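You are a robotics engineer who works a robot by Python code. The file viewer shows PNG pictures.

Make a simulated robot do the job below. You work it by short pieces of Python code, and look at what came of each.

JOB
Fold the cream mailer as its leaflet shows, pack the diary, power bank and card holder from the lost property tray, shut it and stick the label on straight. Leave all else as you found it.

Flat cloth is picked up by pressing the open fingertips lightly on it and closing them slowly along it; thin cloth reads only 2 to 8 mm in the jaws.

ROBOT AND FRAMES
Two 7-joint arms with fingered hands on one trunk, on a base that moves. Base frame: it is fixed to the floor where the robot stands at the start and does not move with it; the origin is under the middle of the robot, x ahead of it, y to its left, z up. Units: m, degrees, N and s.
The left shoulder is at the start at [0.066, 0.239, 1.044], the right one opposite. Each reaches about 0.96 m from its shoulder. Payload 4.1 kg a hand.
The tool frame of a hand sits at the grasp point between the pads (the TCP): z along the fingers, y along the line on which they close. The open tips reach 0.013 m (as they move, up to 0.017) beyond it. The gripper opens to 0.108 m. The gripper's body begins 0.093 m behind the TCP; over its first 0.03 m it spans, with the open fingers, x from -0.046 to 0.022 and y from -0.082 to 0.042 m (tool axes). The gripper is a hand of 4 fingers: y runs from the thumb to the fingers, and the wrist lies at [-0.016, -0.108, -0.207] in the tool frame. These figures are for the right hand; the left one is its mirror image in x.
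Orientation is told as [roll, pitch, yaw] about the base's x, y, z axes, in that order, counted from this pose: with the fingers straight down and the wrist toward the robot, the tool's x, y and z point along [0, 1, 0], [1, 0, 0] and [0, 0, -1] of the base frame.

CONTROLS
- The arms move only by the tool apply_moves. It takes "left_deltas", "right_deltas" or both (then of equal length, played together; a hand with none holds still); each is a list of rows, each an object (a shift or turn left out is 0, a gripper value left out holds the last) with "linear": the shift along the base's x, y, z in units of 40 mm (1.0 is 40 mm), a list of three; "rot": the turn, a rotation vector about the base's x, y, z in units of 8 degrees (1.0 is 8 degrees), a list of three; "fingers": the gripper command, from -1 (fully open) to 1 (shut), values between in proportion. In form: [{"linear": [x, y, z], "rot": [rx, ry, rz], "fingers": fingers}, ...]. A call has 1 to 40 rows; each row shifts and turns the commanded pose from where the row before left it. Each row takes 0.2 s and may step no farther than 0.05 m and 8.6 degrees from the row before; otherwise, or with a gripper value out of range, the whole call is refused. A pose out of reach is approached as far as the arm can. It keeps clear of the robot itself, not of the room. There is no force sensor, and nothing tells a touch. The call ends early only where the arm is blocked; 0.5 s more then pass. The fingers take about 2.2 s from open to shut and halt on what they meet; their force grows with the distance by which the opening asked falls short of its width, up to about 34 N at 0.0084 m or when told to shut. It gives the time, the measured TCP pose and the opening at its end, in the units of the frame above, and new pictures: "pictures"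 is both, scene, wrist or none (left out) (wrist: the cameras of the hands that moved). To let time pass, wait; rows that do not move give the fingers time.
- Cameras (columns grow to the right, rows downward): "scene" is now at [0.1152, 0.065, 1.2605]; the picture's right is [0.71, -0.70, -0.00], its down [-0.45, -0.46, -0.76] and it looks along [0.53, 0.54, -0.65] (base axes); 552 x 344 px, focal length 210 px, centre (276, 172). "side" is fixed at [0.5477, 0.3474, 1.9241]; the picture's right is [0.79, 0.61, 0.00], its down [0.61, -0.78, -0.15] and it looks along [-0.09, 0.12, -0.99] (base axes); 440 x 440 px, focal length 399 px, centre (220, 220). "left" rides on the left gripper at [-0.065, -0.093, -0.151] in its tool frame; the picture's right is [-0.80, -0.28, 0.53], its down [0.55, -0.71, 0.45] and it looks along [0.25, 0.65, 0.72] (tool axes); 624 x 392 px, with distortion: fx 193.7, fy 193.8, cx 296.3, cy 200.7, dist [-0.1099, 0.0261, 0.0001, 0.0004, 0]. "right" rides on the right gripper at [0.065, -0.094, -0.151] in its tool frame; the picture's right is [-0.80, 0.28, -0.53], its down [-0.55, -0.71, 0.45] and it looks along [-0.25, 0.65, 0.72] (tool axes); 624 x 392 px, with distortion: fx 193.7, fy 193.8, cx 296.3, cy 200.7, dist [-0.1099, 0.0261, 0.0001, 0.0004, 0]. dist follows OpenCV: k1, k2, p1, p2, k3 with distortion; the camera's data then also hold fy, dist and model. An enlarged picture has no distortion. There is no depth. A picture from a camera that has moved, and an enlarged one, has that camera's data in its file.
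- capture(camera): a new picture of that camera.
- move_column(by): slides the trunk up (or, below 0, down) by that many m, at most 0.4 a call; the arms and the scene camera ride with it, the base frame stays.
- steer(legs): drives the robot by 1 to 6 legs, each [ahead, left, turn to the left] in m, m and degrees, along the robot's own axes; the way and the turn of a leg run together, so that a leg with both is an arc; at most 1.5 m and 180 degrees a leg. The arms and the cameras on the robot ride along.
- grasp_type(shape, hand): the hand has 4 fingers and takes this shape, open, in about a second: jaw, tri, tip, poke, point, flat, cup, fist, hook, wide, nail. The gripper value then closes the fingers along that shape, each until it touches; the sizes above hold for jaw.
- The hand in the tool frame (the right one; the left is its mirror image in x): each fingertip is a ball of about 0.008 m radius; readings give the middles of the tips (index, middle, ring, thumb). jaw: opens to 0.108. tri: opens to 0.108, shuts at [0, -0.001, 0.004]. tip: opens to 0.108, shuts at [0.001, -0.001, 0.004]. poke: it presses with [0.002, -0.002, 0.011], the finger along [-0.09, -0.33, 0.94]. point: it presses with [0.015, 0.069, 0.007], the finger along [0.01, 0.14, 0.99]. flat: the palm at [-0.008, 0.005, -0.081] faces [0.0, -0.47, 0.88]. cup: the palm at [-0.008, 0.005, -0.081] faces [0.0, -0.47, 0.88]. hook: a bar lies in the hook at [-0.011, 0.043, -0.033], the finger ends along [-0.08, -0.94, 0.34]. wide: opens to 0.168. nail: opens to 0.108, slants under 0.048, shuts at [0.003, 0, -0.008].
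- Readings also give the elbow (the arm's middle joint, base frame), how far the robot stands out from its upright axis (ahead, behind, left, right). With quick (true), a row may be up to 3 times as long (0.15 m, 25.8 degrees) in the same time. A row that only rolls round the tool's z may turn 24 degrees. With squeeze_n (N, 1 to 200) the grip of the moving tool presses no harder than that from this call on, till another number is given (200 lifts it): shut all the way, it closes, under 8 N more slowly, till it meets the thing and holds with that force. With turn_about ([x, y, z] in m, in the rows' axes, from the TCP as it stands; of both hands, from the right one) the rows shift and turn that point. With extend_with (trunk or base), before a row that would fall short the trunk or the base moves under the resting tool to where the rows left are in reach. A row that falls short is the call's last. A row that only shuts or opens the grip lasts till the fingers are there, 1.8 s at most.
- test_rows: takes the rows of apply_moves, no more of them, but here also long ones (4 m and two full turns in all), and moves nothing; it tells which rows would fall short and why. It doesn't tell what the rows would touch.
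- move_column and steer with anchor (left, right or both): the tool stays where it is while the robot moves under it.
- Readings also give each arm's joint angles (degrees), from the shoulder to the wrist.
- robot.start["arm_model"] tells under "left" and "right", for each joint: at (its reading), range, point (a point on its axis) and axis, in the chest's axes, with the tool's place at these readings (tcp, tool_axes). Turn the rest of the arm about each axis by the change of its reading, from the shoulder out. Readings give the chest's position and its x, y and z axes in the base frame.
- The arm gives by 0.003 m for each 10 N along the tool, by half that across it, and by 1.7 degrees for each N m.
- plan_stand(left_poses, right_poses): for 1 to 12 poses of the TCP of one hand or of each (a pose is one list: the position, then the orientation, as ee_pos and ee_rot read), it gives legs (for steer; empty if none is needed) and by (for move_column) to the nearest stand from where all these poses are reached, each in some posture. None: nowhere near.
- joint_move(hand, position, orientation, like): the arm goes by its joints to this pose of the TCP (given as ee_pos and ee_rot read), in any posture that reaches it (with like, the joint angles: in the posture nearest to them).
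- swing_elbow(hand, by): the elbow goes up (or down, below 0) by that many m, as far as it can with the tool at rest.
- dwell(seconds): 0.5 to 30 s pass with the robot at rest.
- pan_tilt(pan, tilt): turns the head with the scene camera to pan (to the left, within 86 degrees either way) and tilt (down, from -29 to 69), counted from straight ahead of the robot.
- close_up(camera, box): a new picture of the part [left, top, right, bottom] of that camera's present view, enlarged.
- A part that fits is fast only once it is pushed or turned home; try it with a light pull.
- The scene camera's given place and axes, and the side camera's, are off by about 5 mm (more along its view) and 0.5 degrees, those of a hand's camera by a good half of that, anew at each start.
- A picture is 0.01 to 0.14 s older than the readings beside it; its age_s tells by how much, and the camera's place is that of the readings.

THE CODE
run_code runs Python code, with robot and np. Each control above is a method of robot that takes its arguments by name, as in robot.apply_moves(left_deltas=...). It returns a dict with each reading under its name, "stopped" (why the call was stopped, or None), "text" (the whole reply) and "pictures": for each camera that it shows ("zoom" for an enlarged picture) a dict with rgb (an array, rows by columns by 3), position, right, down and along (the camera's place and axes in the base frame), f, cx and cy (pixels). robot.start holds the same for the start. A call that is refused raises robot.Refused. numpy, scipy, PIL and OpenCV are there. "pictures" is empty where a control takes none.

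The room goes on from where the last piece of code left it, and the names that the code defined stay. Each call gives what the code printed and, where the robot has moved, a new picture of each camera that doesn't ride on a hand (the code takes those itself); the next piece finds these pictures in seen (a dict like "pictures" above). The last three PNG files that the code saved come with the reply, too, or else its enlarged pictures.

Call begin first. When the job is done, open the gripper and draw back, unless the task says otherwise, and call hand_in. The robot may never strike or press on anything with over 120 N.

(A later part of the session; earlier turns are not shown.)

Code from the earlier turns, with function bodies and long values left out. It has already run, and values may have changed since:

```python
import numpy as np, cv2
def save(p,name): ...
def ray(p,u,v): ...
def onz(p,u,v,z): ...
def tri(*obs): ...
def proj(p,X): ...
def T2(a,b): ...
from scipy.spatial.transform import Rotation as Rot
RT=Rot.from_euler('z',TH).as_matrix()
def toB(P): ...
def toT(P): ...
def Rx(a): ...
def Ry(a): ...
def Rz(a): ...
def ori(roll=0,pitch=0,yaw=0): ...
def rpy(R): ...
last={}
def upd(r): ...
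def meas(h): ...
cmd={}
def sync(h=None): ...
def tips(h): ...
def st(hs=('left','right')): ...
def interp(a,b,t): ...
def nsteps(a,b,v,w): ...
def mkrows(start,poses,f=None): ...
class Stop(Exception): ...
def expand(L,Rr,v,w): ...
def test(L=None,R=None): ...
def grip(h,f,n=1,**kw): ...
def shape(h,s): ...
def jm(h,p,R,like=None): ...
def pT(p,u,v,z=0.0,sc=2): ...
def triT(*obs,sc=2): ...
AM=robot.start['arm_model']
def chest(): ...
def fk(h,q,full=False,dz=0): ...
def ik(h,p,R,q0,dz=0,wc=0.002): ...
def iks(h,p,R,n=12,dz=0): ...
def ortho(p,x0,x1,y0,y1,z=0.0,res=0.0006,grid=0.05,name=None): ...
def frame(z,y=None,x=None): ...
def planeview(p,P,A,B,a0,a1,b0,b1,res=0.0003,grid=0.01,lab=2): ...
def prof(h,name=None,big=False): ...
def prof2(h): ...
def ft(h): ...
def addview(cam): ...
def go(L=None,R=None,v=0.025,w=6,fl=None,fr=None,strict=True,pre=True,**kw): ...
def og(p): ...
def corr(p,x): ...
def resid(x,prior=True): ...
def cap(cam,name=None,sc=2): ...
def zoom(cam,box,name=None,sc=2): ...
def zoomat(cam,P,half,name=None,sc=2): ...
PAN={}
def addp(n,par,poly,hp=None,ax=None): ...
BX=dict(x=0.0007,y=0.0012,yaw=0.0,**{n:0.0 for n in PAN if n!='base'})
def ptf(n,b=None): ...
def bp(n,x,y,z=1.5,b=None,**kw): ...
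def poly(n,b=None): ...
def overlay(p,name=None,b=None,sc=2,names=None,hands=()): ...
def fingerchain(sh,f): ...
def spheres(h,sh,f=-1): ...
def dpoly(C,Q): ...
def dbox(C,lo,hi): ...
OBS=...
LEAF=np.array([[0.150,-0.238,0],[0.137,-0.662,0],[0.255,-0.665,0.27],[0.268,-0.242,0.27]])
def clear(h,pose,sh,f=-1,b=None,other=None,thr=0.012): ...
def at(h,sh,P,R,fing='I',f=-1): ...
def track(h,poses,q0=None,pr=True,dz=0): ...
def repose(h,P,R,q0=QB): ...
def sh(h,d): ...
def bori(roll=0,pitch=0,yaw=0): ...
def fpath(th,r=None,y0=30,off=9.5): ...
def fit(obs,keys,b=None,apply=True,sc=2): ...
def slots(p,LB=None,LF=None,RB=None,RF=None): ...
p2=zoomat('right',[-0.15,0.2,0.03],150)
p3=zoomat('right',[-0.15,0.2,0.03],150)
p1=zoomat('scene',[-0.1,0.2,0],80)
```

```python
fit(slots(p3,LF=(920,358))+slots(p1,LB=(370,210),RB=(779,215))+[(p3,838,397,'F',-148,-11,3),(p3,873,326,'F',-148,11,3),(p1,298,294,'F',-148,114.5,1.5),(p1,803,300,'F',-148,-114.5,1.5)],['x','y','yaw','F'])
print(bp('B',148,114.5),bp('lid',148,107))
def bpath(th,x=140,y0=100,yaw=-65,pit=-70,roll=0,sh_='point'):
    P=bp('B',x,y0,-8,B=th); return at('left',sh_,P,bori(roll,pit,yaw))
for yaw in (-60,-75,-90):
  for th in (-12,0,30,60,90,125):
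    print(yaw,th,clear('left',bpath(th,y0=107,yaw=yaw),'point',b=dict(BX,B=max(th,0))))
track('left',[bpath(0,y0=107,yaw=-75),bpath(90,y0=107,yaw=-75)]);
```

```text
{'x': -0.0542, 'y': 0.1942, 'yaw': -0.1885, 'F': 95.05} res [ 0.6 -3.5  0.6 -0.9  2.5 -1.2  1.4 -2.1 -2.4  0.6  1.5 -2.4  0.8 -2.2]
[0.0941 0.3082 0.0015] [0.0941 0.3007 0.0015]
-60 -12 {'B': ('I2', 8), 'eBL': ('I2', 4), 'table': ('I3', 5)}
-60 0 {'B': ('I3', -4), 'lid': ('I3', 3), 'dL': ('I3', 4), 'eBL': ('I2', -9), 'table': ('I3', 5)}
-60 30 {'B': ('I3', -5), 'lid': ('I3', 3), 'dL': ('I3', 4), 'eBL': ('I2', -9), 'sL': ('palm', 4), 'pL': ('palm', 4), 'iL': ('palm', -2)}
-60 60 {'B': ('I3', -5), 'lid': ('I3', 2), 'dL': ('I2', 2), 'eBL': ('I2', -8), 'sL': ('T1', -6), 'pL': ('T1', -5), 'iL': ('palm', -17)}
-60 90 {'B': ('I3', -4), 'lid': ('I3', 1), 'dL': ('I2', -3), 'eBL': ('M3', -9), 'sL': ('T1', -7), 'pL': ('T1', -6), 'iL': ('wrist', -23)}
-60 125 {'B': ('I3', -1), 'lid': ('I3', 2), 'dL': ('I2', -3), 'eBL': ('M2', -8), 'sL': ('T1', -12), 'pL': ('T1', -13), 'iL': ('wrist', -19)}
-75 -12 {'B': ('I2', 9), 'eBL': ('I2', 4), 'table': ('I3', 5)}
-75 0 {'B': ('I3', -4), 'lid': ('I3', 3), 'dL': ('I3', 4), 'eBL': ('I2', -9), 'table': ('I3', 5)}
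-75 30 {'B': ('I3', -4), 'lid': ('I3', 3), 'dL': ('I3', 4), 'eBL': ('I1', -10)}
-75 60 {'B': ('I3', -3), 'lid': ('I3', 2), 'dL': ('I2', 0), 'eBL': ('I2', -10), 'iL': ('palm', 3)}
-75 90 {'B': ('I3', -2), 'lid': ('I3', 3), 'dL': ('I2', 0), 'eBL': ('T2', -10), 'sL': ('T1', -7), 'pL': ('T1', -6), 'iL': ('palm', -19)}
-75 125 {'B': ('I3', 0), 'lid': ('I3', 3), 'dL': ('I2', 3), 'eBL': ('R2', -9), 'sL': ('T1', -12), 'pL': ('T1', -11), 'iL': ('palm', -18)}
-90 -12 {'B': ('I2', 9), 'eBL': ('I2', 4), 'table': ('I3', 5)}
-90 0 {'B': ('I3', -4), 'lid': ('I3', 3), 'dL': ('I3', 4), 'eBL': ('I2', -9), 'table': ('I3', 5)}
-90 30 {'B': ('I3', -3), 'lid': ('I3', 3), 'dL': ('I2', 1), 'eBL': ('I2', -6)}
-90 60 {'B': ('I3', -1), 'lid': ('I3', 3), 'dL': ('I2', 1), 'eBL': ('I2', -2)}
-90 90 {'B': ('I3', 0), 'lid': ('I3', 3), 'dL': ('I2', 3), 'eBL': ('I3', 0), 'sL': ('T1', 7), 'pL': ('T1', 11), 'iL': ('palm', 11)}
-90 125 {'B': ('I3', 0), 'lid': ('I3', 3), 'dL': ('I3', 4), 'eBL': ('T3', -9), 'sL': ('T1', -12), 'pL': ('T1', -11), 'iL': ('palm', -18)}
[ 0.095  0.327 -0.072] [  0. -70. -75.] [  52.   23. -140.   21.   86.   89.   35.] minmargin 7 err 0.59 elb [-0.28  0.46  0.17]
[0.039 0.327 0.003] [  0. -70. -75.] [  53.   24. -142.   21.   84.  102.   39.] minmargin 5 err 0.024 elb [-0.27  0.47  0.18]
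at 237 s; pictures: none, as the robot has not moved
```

```python
_fc=fingerchain
def fingerchain(sh,f):
    c=_fc(sh,f)
    if sh in('jaw','tri','tip'):
        A=_fc(sh,-1);B=_fc(sh,1)
        Mid=dict(I=[(9,33,-83),(9,40,-38),(9,32,-11),(8.3,21.7,5)],M=[(-10,33,-85),(-10,52,-35),(-10,38,-9),(-10,22,4.4)],R=[(-27,33,-85),(-27,49,-38),(-27,37,-13),(-26.5,22,0)],T=[(-2,-32,-105),(-2,-42,-54),(-2,-31,-17),(-1,-21.8,3.3)])
        if sh=='tip': Mid['I']=[(x-8*k/3,y-1,z) for k,(x,y,z) in enumerate(Mid['I'])]
        for k in {'jaw':'IMRT','tri':'IMT','tip':'IT'}[sh]:
            a,m,b=map(np.array,(A[k],Mid[k],B[k]))
            c[k]=[tuple(v) for v in (a+(m-a)*(f+1)/1.5 if f<0.5 else m+(b-m)*(f-0.5)/0.5)]
    return c
hold2=(bp('base',-60,62,11),bori(0,0,0))
for B in (0,100,128): print('hold',B,clear('right',hold2,'jaw',-0.8,b=dict(BX,B=B),thr=0.03))
def Bpose(th,phi,r=66,y0=112,tz=0,ty=0,fing='I',f=0.3):
    R=frame([0,-1,0],y=[np.sin(np.radians(phi)),0,-np.cos(np.radians(phi))])
    R=Rz(BX['yaw'])@Rx(tz)@R@Rx(ty)
    return at('left','jaw',bp('B',75+r,y0,-8,B=th),R,fing,f)
for th,phi,r,tz,ty,fg in [(-10,35,85,0,0,'I'),(0,35,85,0,0,'I'),(0,20,85,0,10,'I'),(30,45,85,0,0,'I'),(60,65,85,0,0,'I'),(90,85,85,10,0,'I'),(110,90,66,10,0,'R'),(128,95,66,12,0,'R')]:
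    P=Bpose(th,phi,r,112,tz,ty,fg); print(th,rpy(P[1]).round(),clear('left',P,'jaw',0.3,b=dict(BX,B=max(0,th)),other=('right',hold2,'jaw',-0.8)))
```

```text
hold 0 {'base': ('I3', -4), 'F': ('T1', 20), 'table': ('I3', -1)}
hold 100 {'base': ('I3', -4), 'F': ('T1', 20), 'table': ('I3', -1)}
hold 128 {'base': ('I3', -4), 'F': ('T1', 20), 'B': ('M2', 14), 'lid': ('palm', 9), 'tuck': ('wrist', 9), 'dL': ('palm', 28), 'table': ('I3', -1)}
-10 [-90.  55.  -0.] {'B': ('T3', 5), 'eBL': ('T3', 5), 'iL': ('wrist', 2), 'table': ('I3', 10)}
0 [-90.  55.  -0.] {'B': ('I3', 6), 'lid': ('I3', 1), 'dL': ('I3', 0), 'eBL': ('I3', 8), 'table': ('I3', 10)}
0 [-116.   68.  -27.] {'B': ('I3', 6), 'lid': ('I3', 1), 'dL': ('I3', 0), 'eBL': ('M3', 7), 'table': ('I3', 10)}
30 [-90.  45.  -0.] {'B': ('M3', 5), 'lid': ('I3', 1), 'dL': ('I3', 0), 'eBL': ('M3', 5)}
60 [-90.  25.  -0.] {'B': ('M3', 2), 'lid': ('I3', 1), 'dL': ('I3', 0), 'eBL': ('M3', 2)}
90 [-80.   5.   1.] {'B': ('M3', -1), 'lid': ('I3', 1), 'dL': ('I3', 0), 'eBL': ('R3', -3)}
110 [-80.   0.  -0.] {'B': ('R3', 0), 'lid': ('R3', 3), 'dL': ('R3', 5), 'eBL': ('R3', 0)}
128 [-78.  -5.  -1.] {'B': ('R3', 0), 'lid': ('R3', 3), 'dL': ('R3', 5), 'eBL': ('R3', 0), 'hand': ('T3', 8)}
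at 237 s; pictures: none, as the robot has not moved
```

```python
import contextlib
@contextlib.contextmanager
def stand(dx=0,dy=0,dz=0):
    c=last['chest position']; last['chest position']=list(np.array(c)+RT@np.array([dx,dy,dz]))
    try: yield
    finally: last['chest position']=c
def Bp(th):
    phi=np.interp(th,[0,60,90,128],[30,65,85,95]); r=np.interp(th,[0,30,60,90,110,128],[68,70,80,96,102,102]); tz=np.interp(th,[0,60,90,128],[0,3,10,12]); y0=np.interp(th,[0,30],[112,108])
    if th<=90: return Bpose(th,phi,r,y0,tz,0,'I')
    return Bpose(th,phi,r-36,y0+3,tz,0,'R')
hold1=(bp('base',-42,60,9),bori(0,0,0)); hold2=(bp('base',-63,60,9),bori(0,-3,0))
for th in (-15,0,30,60,90,91,110,128): print(th,Bp(th)[0].round(3),clear('left',Bp(th),'jaw',0.3,b=dict(BX,B=max(0,th)),other=('right',hold1 if th<91 else hold2,'jaw',-1 if th<91 else -0.8)))
print(clear('right',hold1,'jaw',-1,b=dict(BX,B=95),thr=0.03),clear('right',hold2,'jaw',-0.8,b=dict(BX,B=128),thr=0.03))
s0=Bp(-15); preB=(s0[0]+[0,0.11,0],s0[1])
for off in ((0,0,0),(0.06,0.1,-0.05)):
    with stand(*off):
        print(off); track('left',[((-0.2,0.5,0.15),bori(0,-30,-50)),(preB[0]+[-0.05,0.05,0.1],preB[1]),preB,s0,Bp(30),Bp(60),Bp(90),Bp(128)][1:]); track('right',[hold1,hold2])
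```

```text
-15 [ 0.064  0.311 -0.006] {'B': ('T3', 5), 'eBL': ('T3', 5), 'iL': ('palm', -8), 'table': ('I3', 10)}
0 [0.068 0.311 0.011] {'B': ('I3', 0), 'lid': ('I3', 2), 'dL': ('I3', 3), 'eBL': ('I3', 0), 'iL': ('palm', 4), 'table': ('I3', 10)}
30 [0.061 0.306 0.04 ] {'B': ('I3', 0), 'lid': ('I3', 1), 'dL': ('I3', 2), 'eBL': ('I3', 2), 'table': ('R3', 11)}
60 [0.041 0.307 0.07 ] {'B': ('M3', 2), 'lid': ('I3', 0), 'dL': ('I3', 0), 'eBL': ('M3', 3)}
90 [0.003 0.308 0.092] {'B': ('R3', -1), 'lid': ('M3', 0), 'dL': ('M3', -1), 'eBL': ('R3', -3)}
91 [0.005 0.3   0.09 ] {'B': ('R3', 0), 'lid': ('M3', 2), 'dL': ('M3', 2), 'eBL': ('R3', 1)}
110 [-0.02   0.3    0.093] {'B': ('R3', 0), 'lid': ('R3', 3), 'dL': ('R3', 4), 'eBL': ('R3', 1)}
128 [-0.042  0.3    0.083] {'B': ('R3', 0), 'lid': ('R3', 3), 'dL': ('R3', 4), 'eBL': ('R3', 1), 'hand': ('T3', 10)}
{'base': ('I3', -6), 'F': ('T1', 2), 'table': ('I3', -3)} {'base': ('I3', -3), 'F': ('palm', 17), 'B': ('M2', 19), 'lid': ('M2', 16), 'tuck': ('wrist', 23), 'table': ('I3', 0)}
(0, 0, 0)
[0.014 0.471 0.094] [-90.  60.  -0.] [ 27.  51. -12.  77. 107. -73.  76.] minmargin 20 err 0.0 elb [-0.4   0.65  0.2 ]
[ 0.064  0.421 -0.006] [-90.  60.  -0.] [ 36.  36. -14.  53.  99. -73.  62.] minmargin 42 err 0.0 elb [-0.33  0.56  0.17]
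[ 0.064  0.311 -0.006] [-90.  60.  -0.] [ 33.  32. -21.  69.  93. -63.  76.] minmargin 48 err 0.0 elb [-0.34  0.54  0.14]
[0.061 0.306 0.04 ] [-88.  42.   1.] [ 28.  32. -16.  81.  88. -56.  69.] minmargin 55 err 0.0 elb [-0.37  0.55  0.13]
[0.041 0.307 0.07 ] [-87.  25.   1.] [ 22.  31. -11.  90.  87. -51.  55.] minmargin 54 err 0.0 elb [-0.4   0.55  0.1 ]
[0.003 0.308 0.092] [-80.   5.   1.] [ 15.  31.  -7. 100.  87. -47.  38.] minmargin 44 err 0.0 elb [-0.45  0.55  0.09]
[-0.042  0.3    0.083] [-78.  -5.  -1.] [  9.  28.  -5. 105.  90. -46.  24.] minmargin 39 err 0.0 elb [-0.49  0.54  0.07]
[-0.096  0.254  0.009] [ 0.  0. -0.] [ 70.  15. -93. 102.  31. -88. 111.] minmargin 27 err 0.0 elb [-0.2  -0.1   0.27]
[-0.117  0.254  0.009] [ 0. -3. -0.] [ 71.  14. -96. 106.  27. -91. 116.] minmargin 24 err 0.0 elb [-0.2  -0.09  0.27]
(0.06, 0.1, -0.05)
[0.014 0.471 0.094] [-90.  60.  -0.] [ 20.  56. -16. 107. 101. -60.  97.] minmargin 15 err 0.0 elb [-0.38  0.77  0.16]
[ 0.064  0.421 -0.006] [-90.  60.  -0.] [ 24.  42. -22.  91.  93. -59.  89.] minmargin 44 err 0.0 elb [-0.34  0.7   0.1 ]
[ 0.064  0.311 -0.006] [-90.  60.  -0.] [ 27.  35. -30.  97.  80. -52. 102.] minmargin 47 err 0.0 elb [-0.32  0.66  0.08]
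[0.061 0.306 0.04 ] [-88.  42.   1.] [ 23.  32. -25. 105.  70. -49.  95.] minmargin 39 err 0.0 elb [-0.34  0.65  0.06]
[0.041 0.307 0.07 ] [-87.  25.   1.] [ 18.  32. -23. 111.  65. -42.  84.] minmargin 33 err 0.0 elb [-0.37  0.65  0.04]
[0.003 0.308 0.092] [-80.   5.   1.] [ 16.  40. -31. 119.  56. -27.  77.] minmargin 25 err 0.0 elb [-0.39  0.7   0.07]
[-0.042  0.3    0.083] [-78.  -5.  -1.] [ 15.  48. -45. 120.  28.  -9.  95.] minmargin 24 err 0.0 elb [-0.4   0.73  0.09]
[-0.096  0.254  0.009] [ 0.  0. -0.] [ 76.  30. -99. 128.  32. -93. 122.] minmargin 16 err 0.0 elb [-0.13 -0.09  0.29]
[-0.117  0.254  0.009] [ 0. -3. -0.] [  75.   29. -101.  131.   28.  -98.  126.] minmargin 13 err 0.0 elb [-0.13 -0.08  0.28]
at 237 s; pictures: none, as the robot has not moved
```

```python
def pathclear(h,poses,sh,f=-1,b=None,other=None,thr=0.012,start=None):
    a=cmd[h] if start is None else start; out={}
    for i,P in enumerate(poses):
        k=nsteps(a,P,0.008,4)
        for j in range(k):
            for n,(s_,d) in clear(h,interp(a,P,(j+1)/k),sh,f,b,other,thr).items():
                if n not in out or d<out[n][1]: out[n]=(s_,d,i)
        a=P
    return out
for phi,ty in ((30,0),(15,0),(15,12),(20,15),(5,10)):
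    s0=Bpose(-7,phi,68,112,0,ty); preB=(s0[0]+[0,0.13,0],s0[1])
    print(phi,ty,pathclear('left',[s0],'jaw',0.3,start=preB,thr=0.02))
go(L=(cmd['left'][0]+[-0.05,0.2,0.08],bori(0,-30,-40)))
go(R=sh('right',[0,0,0.12]),v=0.015)
go(R=(hold1[0]+[-0.008,0,0.12],hold1[1]))
hold1=(bp('base',-47,60,8.5),bori(0,0,0))
print(pathclear('right',[hold1],'jaw'))
```

```text
30 0 {'eBL': ('I3', 8, 0), 'iL': ('palm', 0, 0), 'dL': ('I3', 11, 0), 'B': ('I3', 8, 0), 'lid': ('I3', 10, 0), 'table': ('I3', 10, 0), 'sL': ('palm', 18, 0), 'pL': ('palm', 14, 0)}
15 0 {'eBL': ('I3', 8, 0), 'iL': ('palm', 11, 0), 'dL': ('I3', 11, 0), 'B': ('I3', 8, 0), 'lid': ('I3', 10, 0), 'table': ('I3', 10, 0), 'sL': ('palm', 18, 0), 'pL': ('palm', 17, 0)}
15 12 {'eBL': ('I3', 8, 0), 'iL': ('wrist', 10, 0), 'dL': ('I3', 11, 0), 'B': ('I3', 8, 0), 'lid': ('I3', 10, 0), 'table': ('I3', 10, 0)}
20 15 {'eBL': ('I3', 8, 0), 'iL': ('wrist', 3, 0), 'dL': ('I3', 11, 0), 'B': ('I3', 8, 0), 'lid': ('I3', 10, 0), 'table': ('I3', 10, 0)}
5 10 {'eBL': ('I3', 8, 0), 'iL': ('palm', 15, 0), 'dL': ('I3', 11, 0), 'B': ('I3', 8, 0), 'lid': ('I3', 10, 0), 'table': ('I3', 10, 0)}
{'base': ('I3', -6, 0), 'table': ('I3', -3, 0), 'F': ('T1', 7, 0)}
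at 247 s; pictures: scene, side
```

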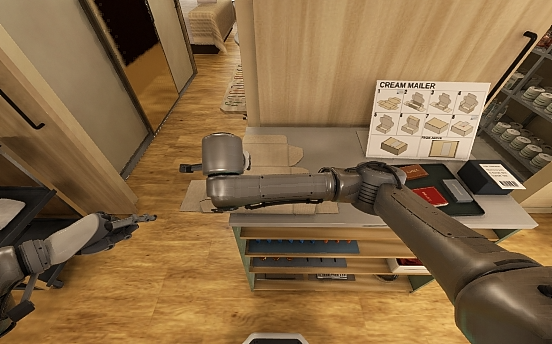

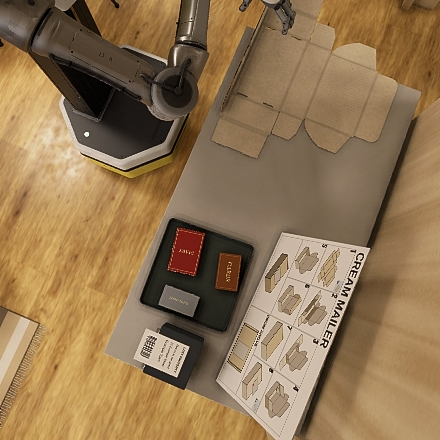

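```python
go(R=(hold1[0]+[0,0,0.015],hold1[1]),v=0.015); go(R=hold1,v=0.004)
shape('left','jaw'); grip('left',0.3)
def Bp(th):
    phi=np.interp(th,[0,30,60,90,128],[12,40,65,85,95]); ty=np.interp(th,[0,30],[10,0]); r=np.interp(th,[0,30,60,90,110,128],[67,70,80,96,102,102]); tz=np.interp(th,[0,60,90,128],[0,3,10,12]); y0=np.interp(th,[0,30],[111,108])
    if th<=90: return Bpose(th,phi,r,y0,tz,ty,'I')
    return Bpose(th,phi,r-36,y0,tz,0,'R')
s0=Bp(-7); preB=(s0[0]+[0,0.14,0],s0[1])
W=[(preB[0]+[-0.12,0.1,0.12],Bp(60)[1]),(preB[0]+[0,0.05,0.03],preB[1]),preB]
print(pathclear('left',W,'jaw',0.3,thr=0.04))
go(L=W); st(); print(tips('left')*1000)
overlay(zoomat('scene',[0,0.32,0],100),'a.png'); overlay(cap('left'),'b.png');
```

```text
{'iL': ('R3', 31, 2)}
PRETEST ['left hand would fall short: row 24, 25, 26, 27, 28 (row 24: joint 3, 7 at its end (1 is at the shoulder); short by 0.01 m and 4.0 degrees; the last pose is in reach with the trunk moved by -0.1 m; with extend_with the robot looks for a place from which the rows are in reach)']
Traceback (most recent call last):
  File "code49", line 10, in <module>
    go(L=W); st(); print(tips('left')*1000)
    ~~^^^^^
  File "code23", line 8, in go
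    if bad: print('PRETEST',bad); raise Stop('pretest')
                                  ^^^^^^^^^^^^^^^^^^^^^
Stop: pretest
at 253 s; pictures: scene, side
```

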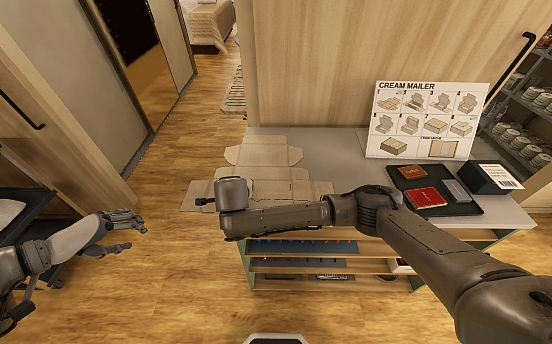

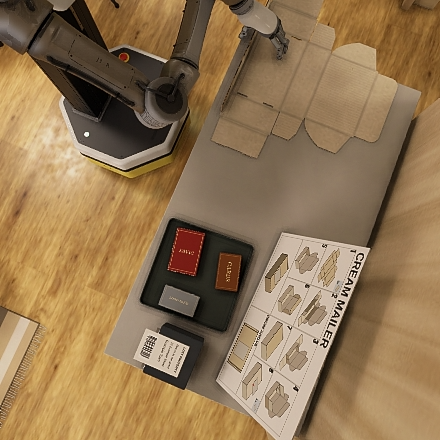

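```python
st()
Wm=(preB[0]+[-0.08,0.08,0.10],Bp(30)[1])
o=iks('left',*Wm,n=14)
for q,m in o[:3]:
    print('---'); track('left',[preB,s0,Bp(30),Bp(90),Bp(128)],q0=q)
```

```text
left pos [-272.0368  491.9527  108.7   ] rpy [  0.3 -29.7 -40.3] err [-0.2 -2.1  0.9] [0.4 0.1 0. ] w 0.0375 jaw J [-47.0, 78.4, 1.3, 130.6, -4.8, 10.7, 56.2]
right pos [-101.5552  252.7835   14.5   ] rpy [-0.1 -1.3 -0.6] err [-0.5 -1.5  6. ] [-0.1 -1.3 -0.4] w 0.1041 jaw J [56.7, 12.1, -80.1, 102.3, 18.1, -96.6, 97.5]
[ 27.  63. -22.  74. 125. -64.  57.] margin 39 elbow [-0.42  0.69  0.26]
[ 22.  46.   6.  76.  99. -82.  66.] margin 33 elbow [-0.42  0.64  0.17]
[  25.   50.  -10.   52.  -66.   78. -139.] margin 33 elbow [-0.41  0.65  0.19]
[  26.   57.  -26.   54.  -51.   71. -143.] margin 29 elbow [-0.41  0.67  0.22]
[  27.   35.   26.   51. -102.   96. -138.] margin 19 elbow [-0.38  0.59  0.14]
[  73.   72. -131.   72.   36.   57.  172.] margin 0 elbow [-0.34  0.68  0.41]
---
[0.073 0.454 0.007] [-129.   74.  -40.] [ 51.  32.  -3.  21.  90. -92.  61.] minmargin 19 err 0.185 elb [-0.25  0.53  0.24]
[0.073 0.314 0.007] [-129.   74.  -40.] [ 44.  29. -20.  45. 103. -79.  76.] minmargin 19 err 0.017 elb [-0.28  0.51  0.18]
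[0.063 0.306 0.044] [-88.  50.   2.] [ 30.  35. -20.  80.  89. -57.  77.] minmargin 48 err 0.0 elb [-0.36  0.56  0.14]
[0.003 0.308 0.092] [-80.   5.   1.] [ 15.  31.  -8. 100.  87. -46.  38.] minmargin 44 err 0.0 elb [-0.44  0.56  0.09]
[-0.042  0.297  0.083] [-78.  -5.  -1.] [  9.  28.  -6. 106.  89. -45.  25.] minmargin 38 err 0.0 elb [-0.49  0.55  0.07]
---
[0.073 0.454 0.007] [-129.   74.  -40.] [ 51.  32.  -3.  21.  90. -92.  61.] minmargin 19 err 0.185 elb [-0.25  0.53  0.24]
[0.073 0.314 0.007] [-129.   74.  -40.] [ 44.  29. -20.  45. 103. -79.  76.] minmargin 19 err 0.017 elb [-0.28  0.51  0.18]
[0.063 0.306 0.044] [-88.  50.   2.] [ 30.  35. -20.  80.  89. -57.  77.] minmargin 48 err 0.0 elb [-0.36  0.56  0.14]
[0.003 0.308 0.092] [-80.   5.   1.] [ 15.  31.  -8. 100.  87. -46.  38.] minmargin 44 err 0.0 elb [-0.44  0.56  0.09]
[-0.042  0.297  0.083] [-78.  -5.  -1.] [  9.  28.  -6. 106.  89. -45.  25.] minmargin 38 err 0.0 elb [-0.49  0.55  0.07]
---
[0.073 0.454 0.007] [-129.   74.  -40.] [  58.   37. -147.   18.   52.   85. -148.] minmargin 0 err 0.201 elb [-0.27  0.54  0.23]
[0.073 0.314 0.007] [-129.   74.  -40.] [  54.   35.  -95.   27.   -0.   71. -138.] minmargin 0 err 0.033 elb [-0.26  0.52  0.22]
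[0.063 0.306 0.044] [-88.  50.   2.] [  35.   39.  -36.   57.  -62.   51. -133.] minmargin 38 err 0.0 elb [-0.34  0.57  0.17]
[0.003 0.308 0.092] [-80.   5.   1.] [  17.   23.    1.   76.  -84.   55. -170.] minmargin 2 err 0.0 elb [-0.43  0.51  0.07]
[-0.042  0.297  0.083] [-78.  -5.  -1.] [  10.   19.    4.   86.  -90.   57. -172.] minmargin 0 err 0.199 elb [-0.48  0.49  0.05]
at 253 s; pictures: none, as the robot has not moved
```

```python
go(R=sh('right',[0,0,0.12]),v=0.015)
r=upd(robot.steer(legs=[[0.07,0.04,0]])); print(r['stopped'],last['robot x, y, heading']); r=upd(robot.move_column(by=-0.04)); sync(); st()
q,e,m=ik('left',*Wm,np.array([27,63,-22,74,125,-64,57.]),wc=0.0005); print(q,e,m)
track('left',[preB,s0,Bp(30),Bp(90),Bp(128)],q0=q); track('right',[hold1,hold2]);
```

```text
None [-0.2029, 0.7554, 15.7]
left pos [-201.9661  533.2239   67.8   ] rpy [  0.3 -29.6 -40.1] err [0. 0. 0.] [0. 0. 0.] w 0.0379 jaw J [-46.8, 78.2, 0.9, 130.6, -4.7, 10.7, 55.8]
right pos [-31.8217 295.4923  89.7   ] rpy [ 0.1  0.2 -0.2] err [0. 0. 0.] [0. 0. 0.] w 0.1041 jaw J [63.8, 12.7, -69.7, 110.9, 28.4, -108.1, 94.6]
[ 11.3921  68.2518 -10.893   99.2346 120.8405 -56.9244  69.8703] 3.208727928837299e-05 43.15946517262425
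[0.073 0.454 0.007] [-129.   74.  -40.] [ 32.  44. -19.  66. 113. -81.  82.] minmargin 34 err 0.0 elb [-0.29  0.65  0.15]
[0.073 0.314 0.007] [-129.   74.  -40.] [ 31.  37. -25.  82. 104. -68.  96.] minmargin 41 err 0.0 elb [-0.29  0.61  0.11]
[0.063 0.306 0.044] [-88.  50.   2.] [ 23.  40. -25. 103.  81. -51.  95.] minmargin 41 err 0.0 elb [-0.34  0.64  0.1 ]
[0.003 0.308 0.092] [-80.   5.   1.] [ 10.  41. -20. 119.  73. -32.  60.] minmargin 25 err 0.0 elb [-0.42  0.65  0.07]
[-0.042  0.297  0.083] [-78.  -5.  -1.] [  8.  50. -30. 124.  72. -15.  54.] minmargin 20 err 0.0 elb [-0.44  0.69  0.11]
[-0.101  0.254  0.008] [ 0.  0. -0.] [  80.   21. -101.  123.   35.  -93.  128.] minmargin 21 err 0.0 elb [-0.11 -0.07  0.3 ]
[-0.117  0.254  0.009] [ 0. -3. -0.] [  80.   19. -104.  125.   33.  -97.  131.] minmargin 18 err 0.0 elb [-0.11 -0.06  0.3 ]
at 258 s; pictures: scene, side
```

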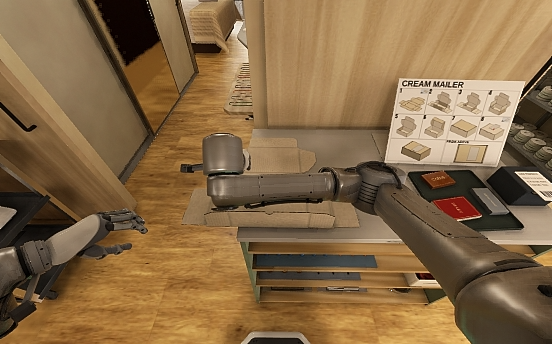

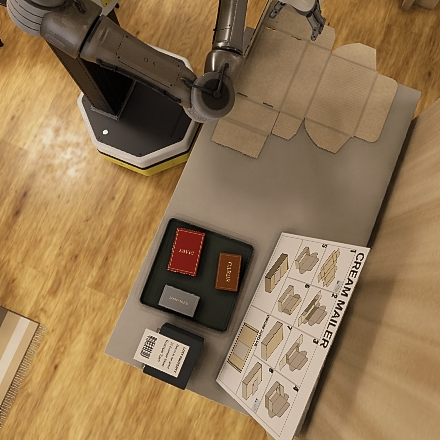

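```python
go(R=sh('right',[0,0,0.035]),L=sh('left',[0.03,0.07,0.11]))
repose('left',[-0.04,0.60,0.19],Wm[1],[11,68,-11,99,120,-57,70]); st(['left'])
go(R=(hold1[0]+[0,0,0.115],hold1[1]))
go(R=(hold1[0]+[0,0,0.015],hold1[1]),v=0.015); go(R=hold1,v=0.004)
W=[Wm,(preB[0]+[0,0.04,0.02],preB[1]),preB]
print(pathclear('left',W,'jaw',0.3,thr=0.04))
go(L=W); st(); print(tips('left')*1000)
overlay(zoomat('scene',[0,0.32,0],120),'a.png'); overlay(cap('left'),'b.png');
```

```text
[  4.  72.   8.  99. 125. -70.  73.] 0.0 39
left pos [-40.0324 600.5645 189.1   ] rpy [-88.   49.9   1.3] err [0. 0. 0.] [0. 0. 0.] w 0.038 jaw J [3.7, 71.2, 9.2, 99.8, 124.3, -70.2, 73.5]
{'iL': ('R3', 31, 2)}
left pos [ 72.6374 453.8478   8.2   ] rpy [-128.4   74.6  -39.8] err [-0.3 -0.4  0.9] [ 0.3 -0.  -0.1] w 0.038 jaw J [31.9, 45.8, -21.0, 68.0, 114.4, -79.2, 82.5]
right pos [-101.9858  253.1069   14.5   ] rpy [-0.1 -1.8 -0.7] err [-0.9 -1.2  6. ] [-0.1 -1.8 -0.5] w 0.1039 jaw J [75.6, 20.6, -97.9, 123.7, 32.0, -98.5, 124.7]
[[ 85.4702 445.3011 -15.3755]
 [ 68.5855 445.1357 -18.1934]
 [ 51.2978 449.5979 -23.7795]
 [ 65.4837 455.0462  34.1692]]
at 270 s; pictures: scene, side, a.png, b.png
```

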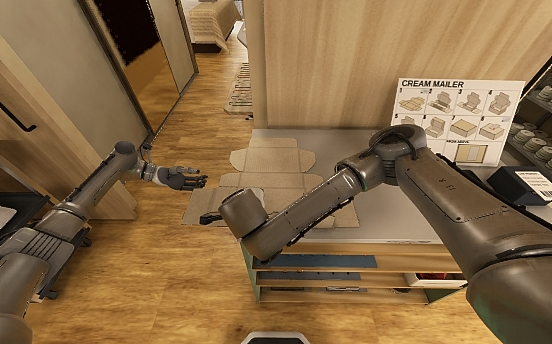

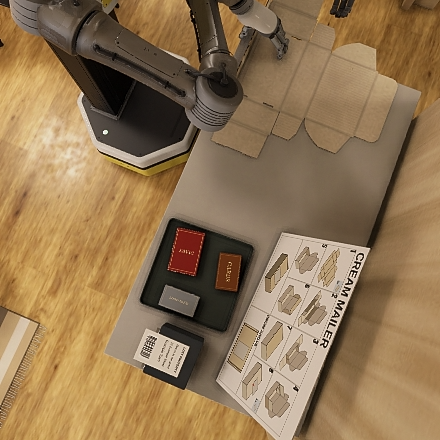

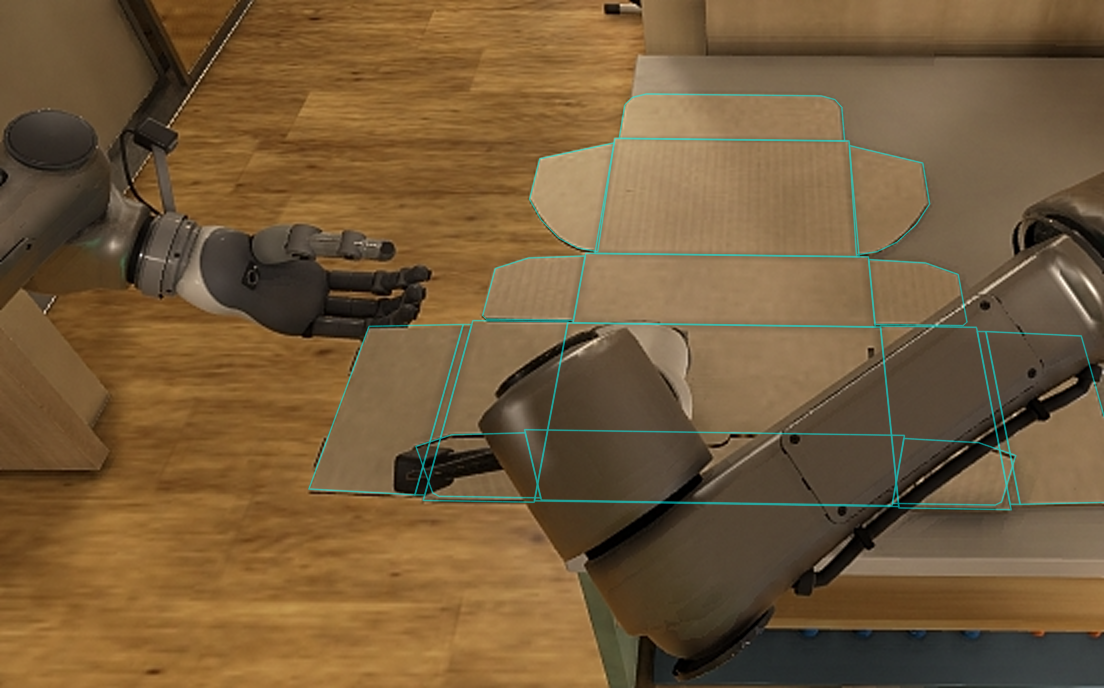

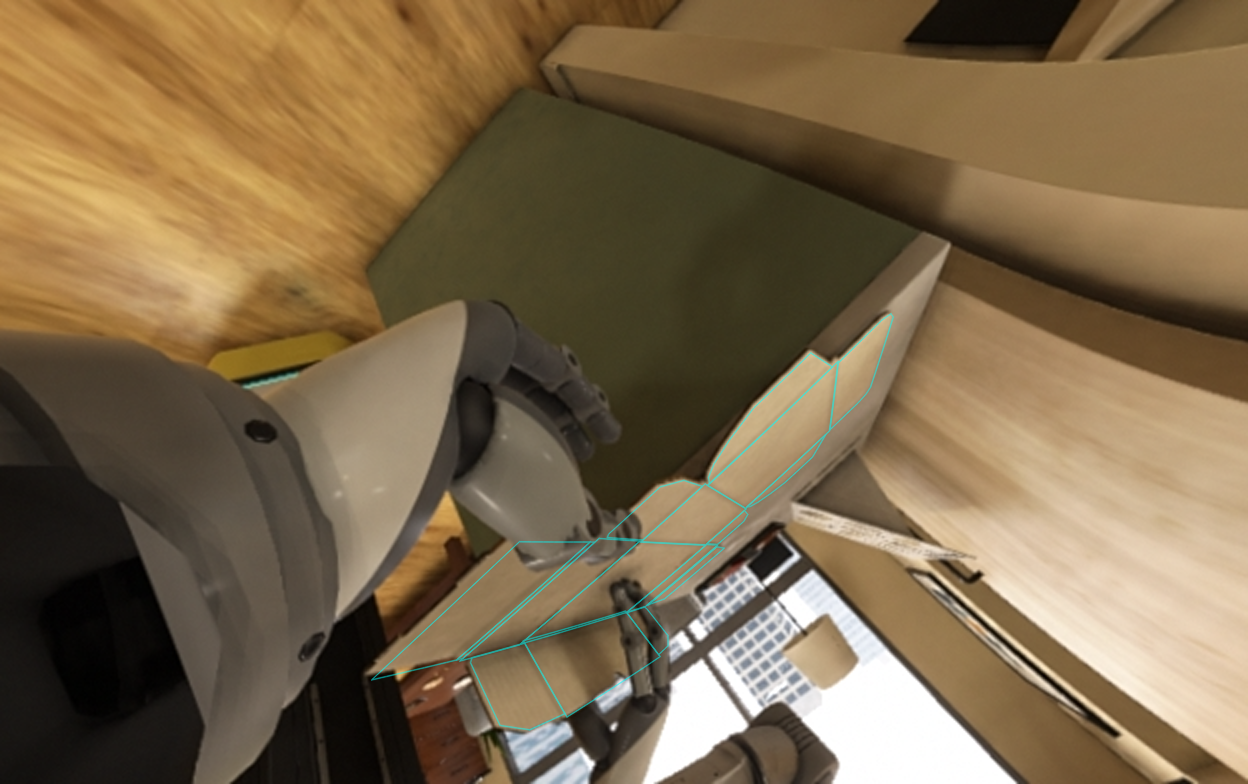

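```python
go(L=s0,v=0.012)
go(L=[Bp(t) for t in (0,8,15,22,30,38,45)],v=0.007,w=4); st(); print(ft('left'))
overlay(zoomat('scene',[0,0.25,0.05],120),'a.png',b=dict(BX,B=45)); overlay(cap('left'),'b.png',b=dict(BX,B=45)); overlay(cap('right'),'c.png',b=dict(BX,B=45));
```

```text
left pos [ 53.8305 305.8367  58.2   ] rpy [-86.8  37.6   2.1] err [-0.6 -0.5  0.5] [0.3 0.1 0.3] w 0.0382 jaw J [20.7, 44.2, -28.0, 108.9, 77.6, -39.9, 90.1]
right pos [-101.6441  253.2218   14.3   ] rpy [-0.1 -1.8 -0.6] err [-0.6 -1.1  5.8] [-0.1 -1.8 -0.4] w 0.1037 jaw J [75.6, 20.6, -97.9, 123.7, 32.0, -98.5, 124.7]
[[ -9.1  25.    4.6]
 [  9.4  26.1   4.4]
 [ 27.5  27.2  -0.2]
 [  2.4 -28.    3.3]]
at 277 s; pictures: scene, side, a.png, b.png, c.png
```

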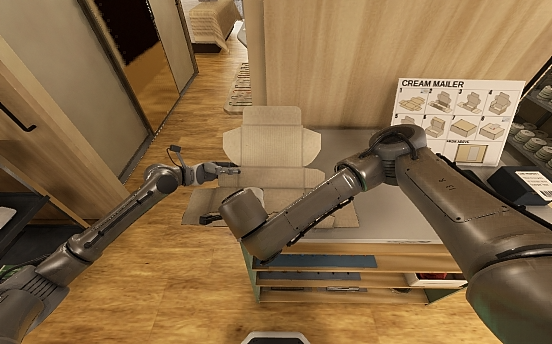

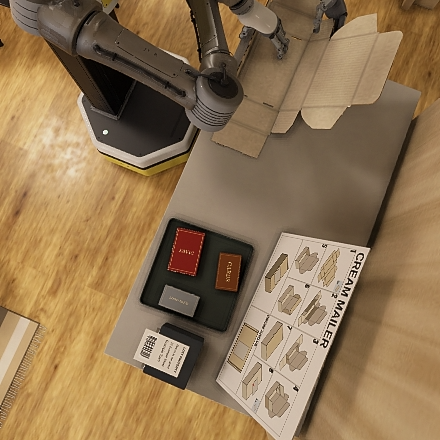

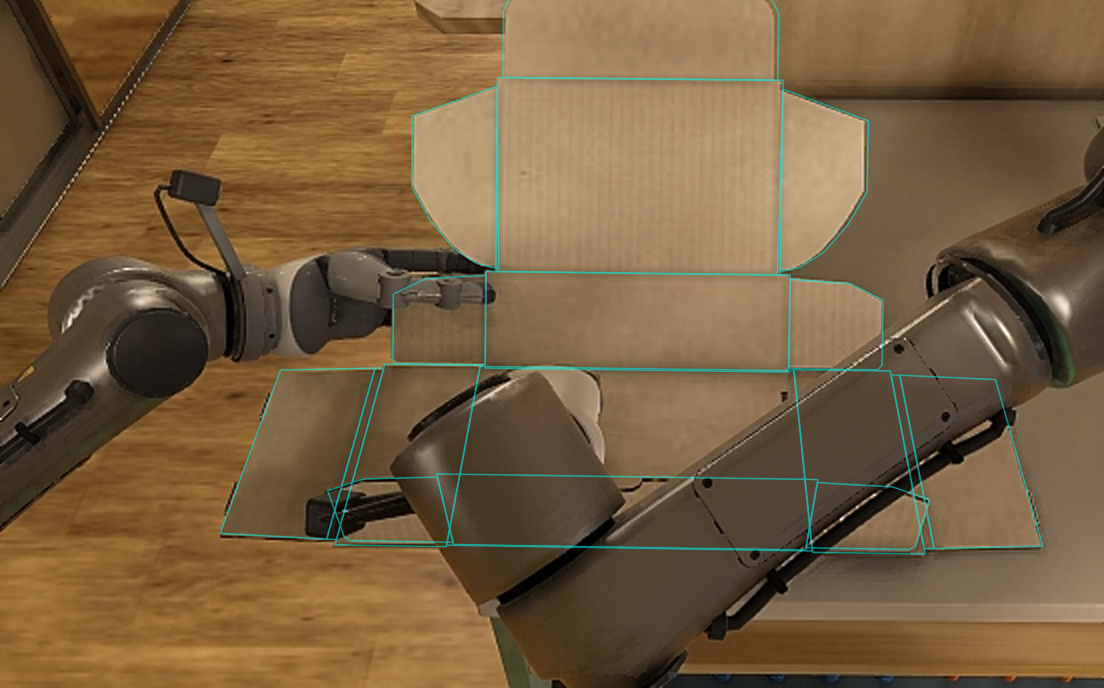

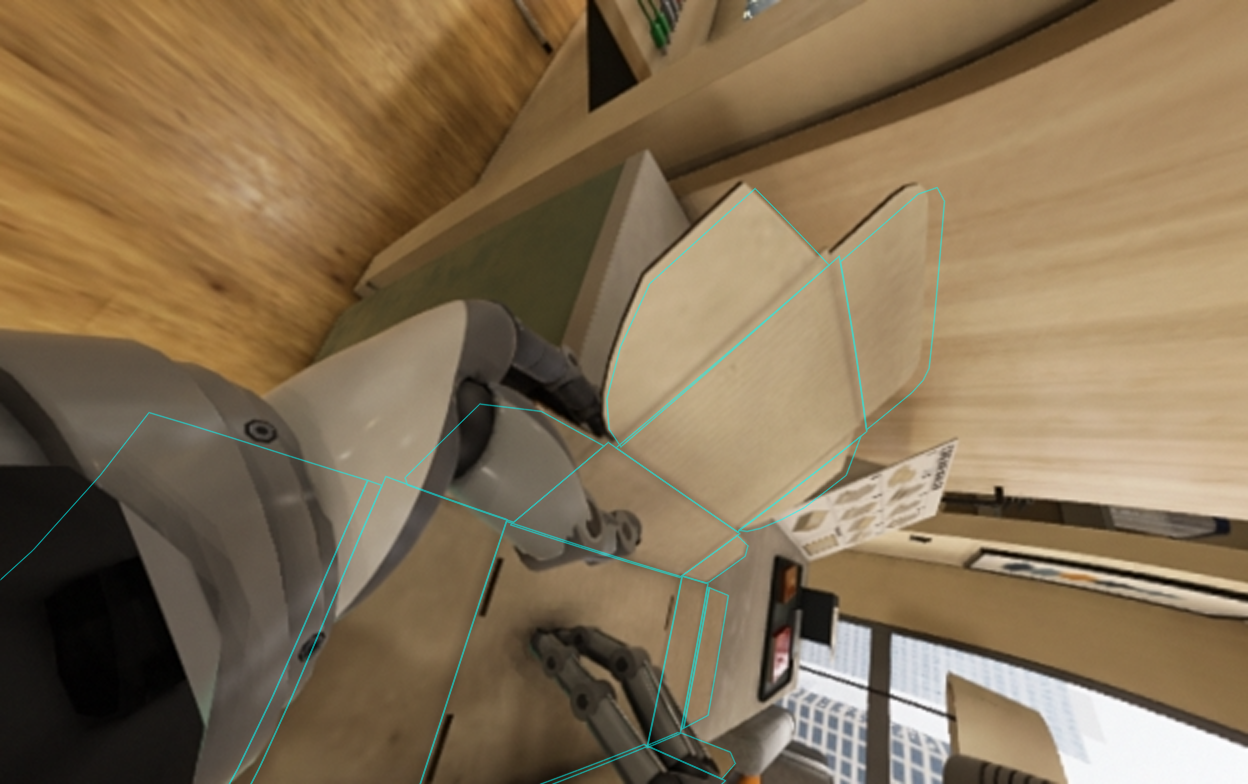

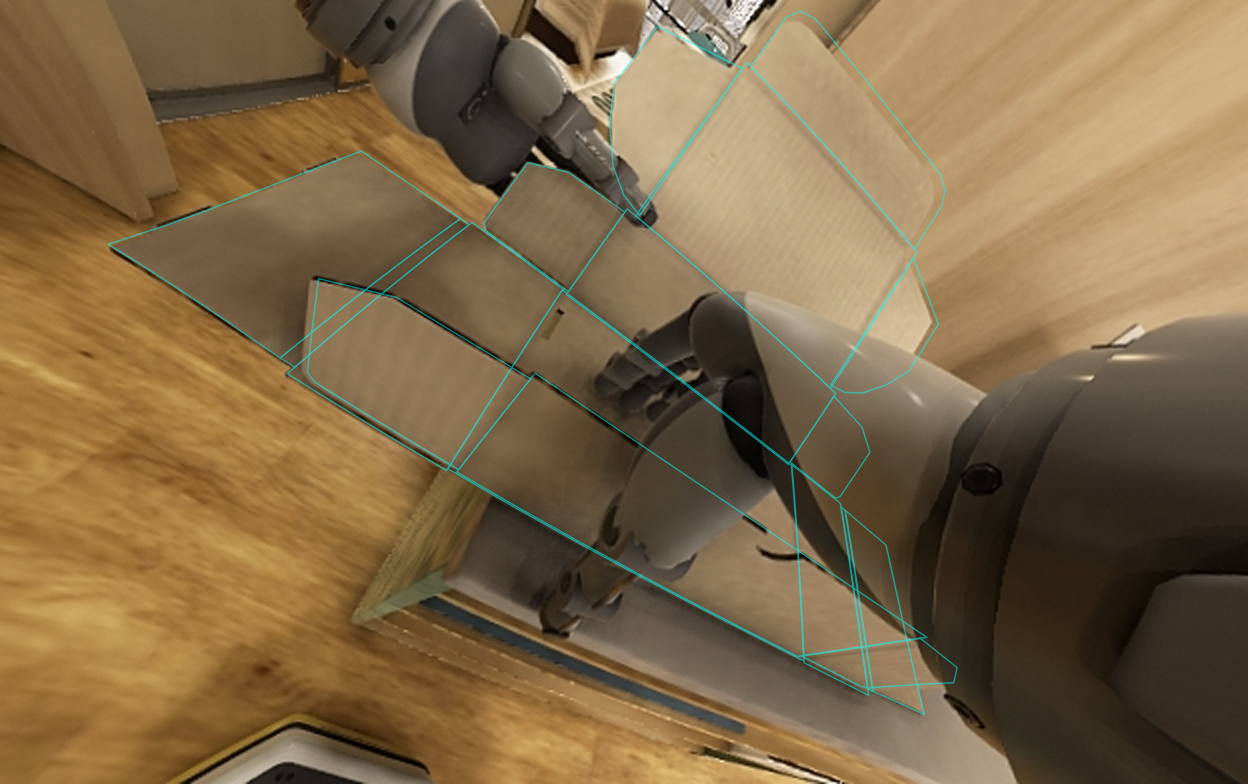

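```python
def armspheres(h,q):
    m=AM[h]; R=np.eye(3); t=np.zeros(3); pts=[];ax=[]
    for i in range(7):
        a=np.array(m['axis'][i]);a=a/np.linalg.norm(a); p=np.array(m['point'][i]); pts.append(R@p+t); ax.append(R@a)
        Ri=Rot.from_rotvec(a*np.radians(q[i]-m['at'][i])).as_matrix(); t=t+R@(p-Ri@p); R=R@Ri
    c,C=chest(); pts=toT(np.array(pts)@C.T+c); ax=np.array(ax)@C.T@RT
    e=pts[4]+ax[4]*((pts[5]-pts[4])@ax[4])
    S=[[*p,0.042] for p in np.linspace(pts[4],e,8)]+[[*p,0.06] for p in np.linspace(pts[3],pts[4],3)]+[[*p,0.06] for p in np.linspace(pts[1],pts[3],8)]+[[*pts[5],0.052]]
    return np.array(S)
def armclear(h,q=None,b=None,thr=0.05):
    S=armspheres(h,last[h+'_joint angles'] if q is None else q); C=S[:,:3]; r=S[:,3]; out={}
    def rec(n,d):
        i=np.argmin(d)
        if d[i]<thr: out[n]=(int(i),round(d[i]*1000))
    for n in PAN: rec(n,dpoly(C,poly(n,b))-r)
    for n,(lo,hi) in OBS.items(): rec(n,dbox(C,lo,hi)-r)
    rec('leaf',dpoly(C,LEAF)-r); return out
for B in (90,110,128): print(B,armclear('right',b=dict(BX,B=B)))
go(L=[Bp(t) for t in (52,60,68,75,82,88)],v=0.007,w=4); st(); print(ft('left'))
overlay(zoomat('scene',[0,0.25,0.1],140),'a.png',b=dict(BX,B=88)); overlay(cap('left'),'b.png',b=dict(BX,B=88)); 
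```

```text
90 {}
110 {'tuck': (10, 43)}
128 {'lid': (2, 39), 'tuck': (2, -6), 'dR': (10, 37)}
left pos [  5.9294 307.5751  92.5   ] rpy [-80.    6.3   1. ] err [-0.3 -0.1  0.9] [0.4 0.1 0.1] w 0.0387 jaw J [12.2, 46.2, -25.9, 119.6, 70.0, -26.2, 67.3]
right pos [-101.5399  253.608    14.1   ] rpy [-0.1 -1.8 -0.7] err [-0.5 -0.7  5.6] [-0.1 -1.8 -0.5] w 0.1036 jaw J [75.6, 20.5, -97.9, 123.6, 32.0, -98.4, 124.7]
[[ -8.3  24.5   3.7]
 [  9.9  27.2   4.2]
 [ 26.8  27.4   0.5]
 [  2.4 -28.    3.3]]
at 280 s; pictures: scene, side, a.png, b.png
```

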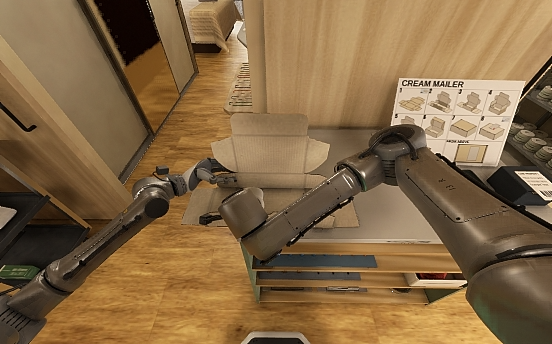

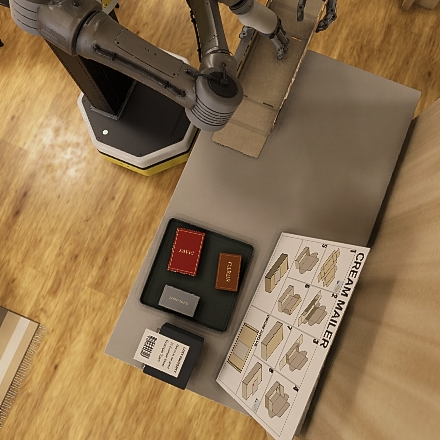

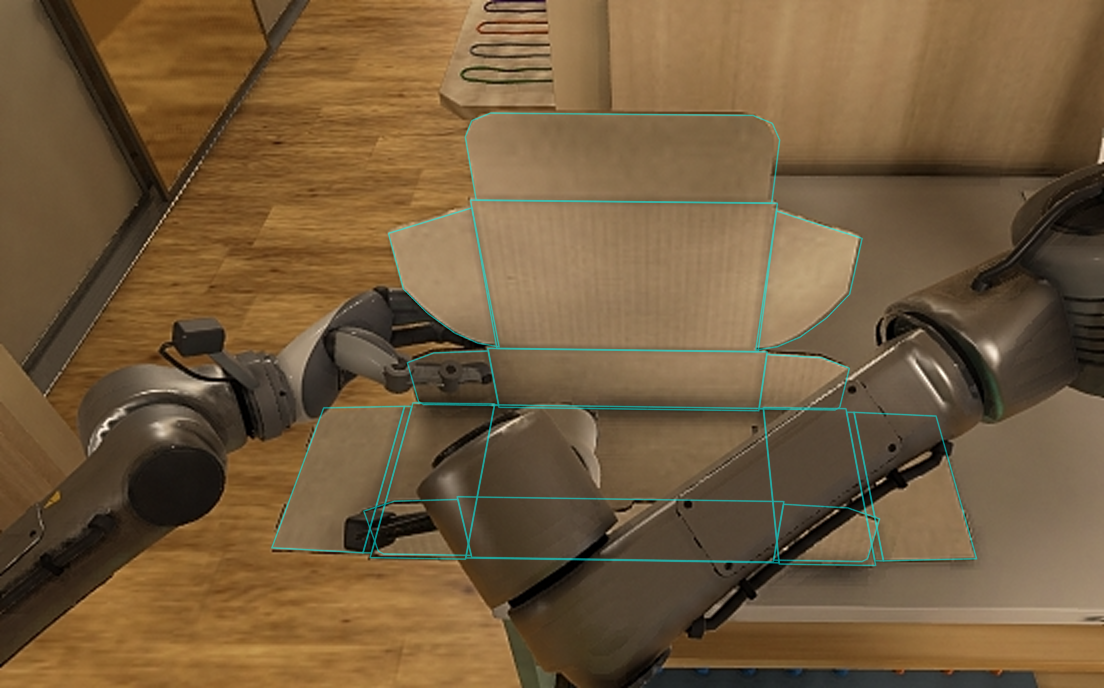

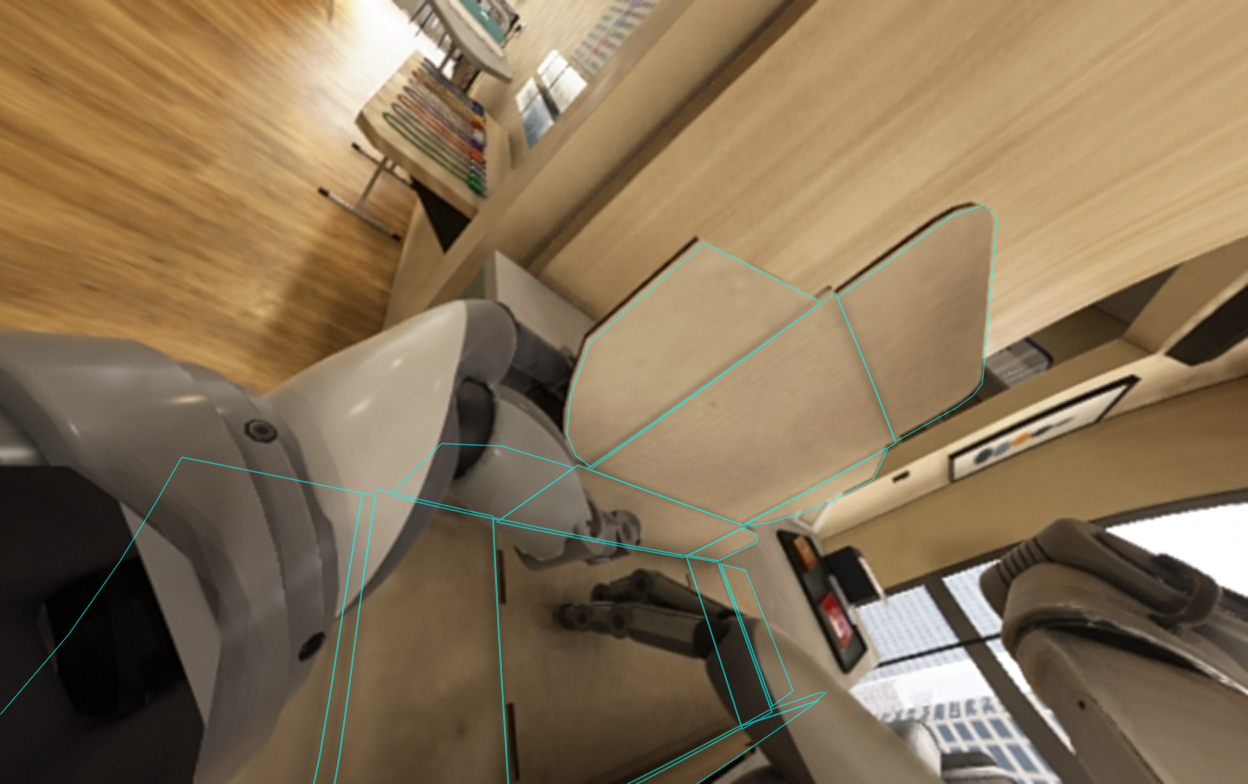

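```python
go(L=[Bp(t) for t in (80,70,60,50,42)],v=0.008,w=5)
go(R=sh('right',[0,0,0.022]),v=0.008)
hold2=(bp('base',-65,52,9),bori(0,-4,0))
go(R=(hold2[0]+[0,0,0.022],hold2[1]),v=0.01); grip('right',-0.8)
r=upd(robot.swing_elbow(hand='right',by=-0.10)); print(toT(last['right_elbow'])); st(['right'])
for B in (110,128): print(B,armclear('right',b=dict(BX,B=B)),clear('right',hold2,'jaw',-0.8,b=dict(BX,B=B),thr=0.03))
overlay(cap('left'),'b.png',b=dict(BX,B=50)); 
```

```text
[-0.1549 -0.094   0.1808]
right pos [-119.5127  244.5782   29.2   ] rpy [ 0.  -3.9 -0.2] err [-0.4 -1.8 -1.8] [ 0.   0.1 -0. ] w 0.0992 jaw J [60.1, 18.3, -86.6, 126.8, 19.6, -112.3, 110.3]
110 {} {'base': ('I3', -2), 'F': ('palm', 15), 'table': ('I3', 1)}
128 {'lid': (10, 40), 'tuck': (10, 35), 'dR': (10, 27)} {'base': ('I3', -2), 'F': ('palm', 15), 'B': ('M2', 22), 'lid': ('M2', 17), 'tuck': ('wrist', 29), 'table': ('I3', 1)}
at 286 s; pictures: scene, side, b.png
```

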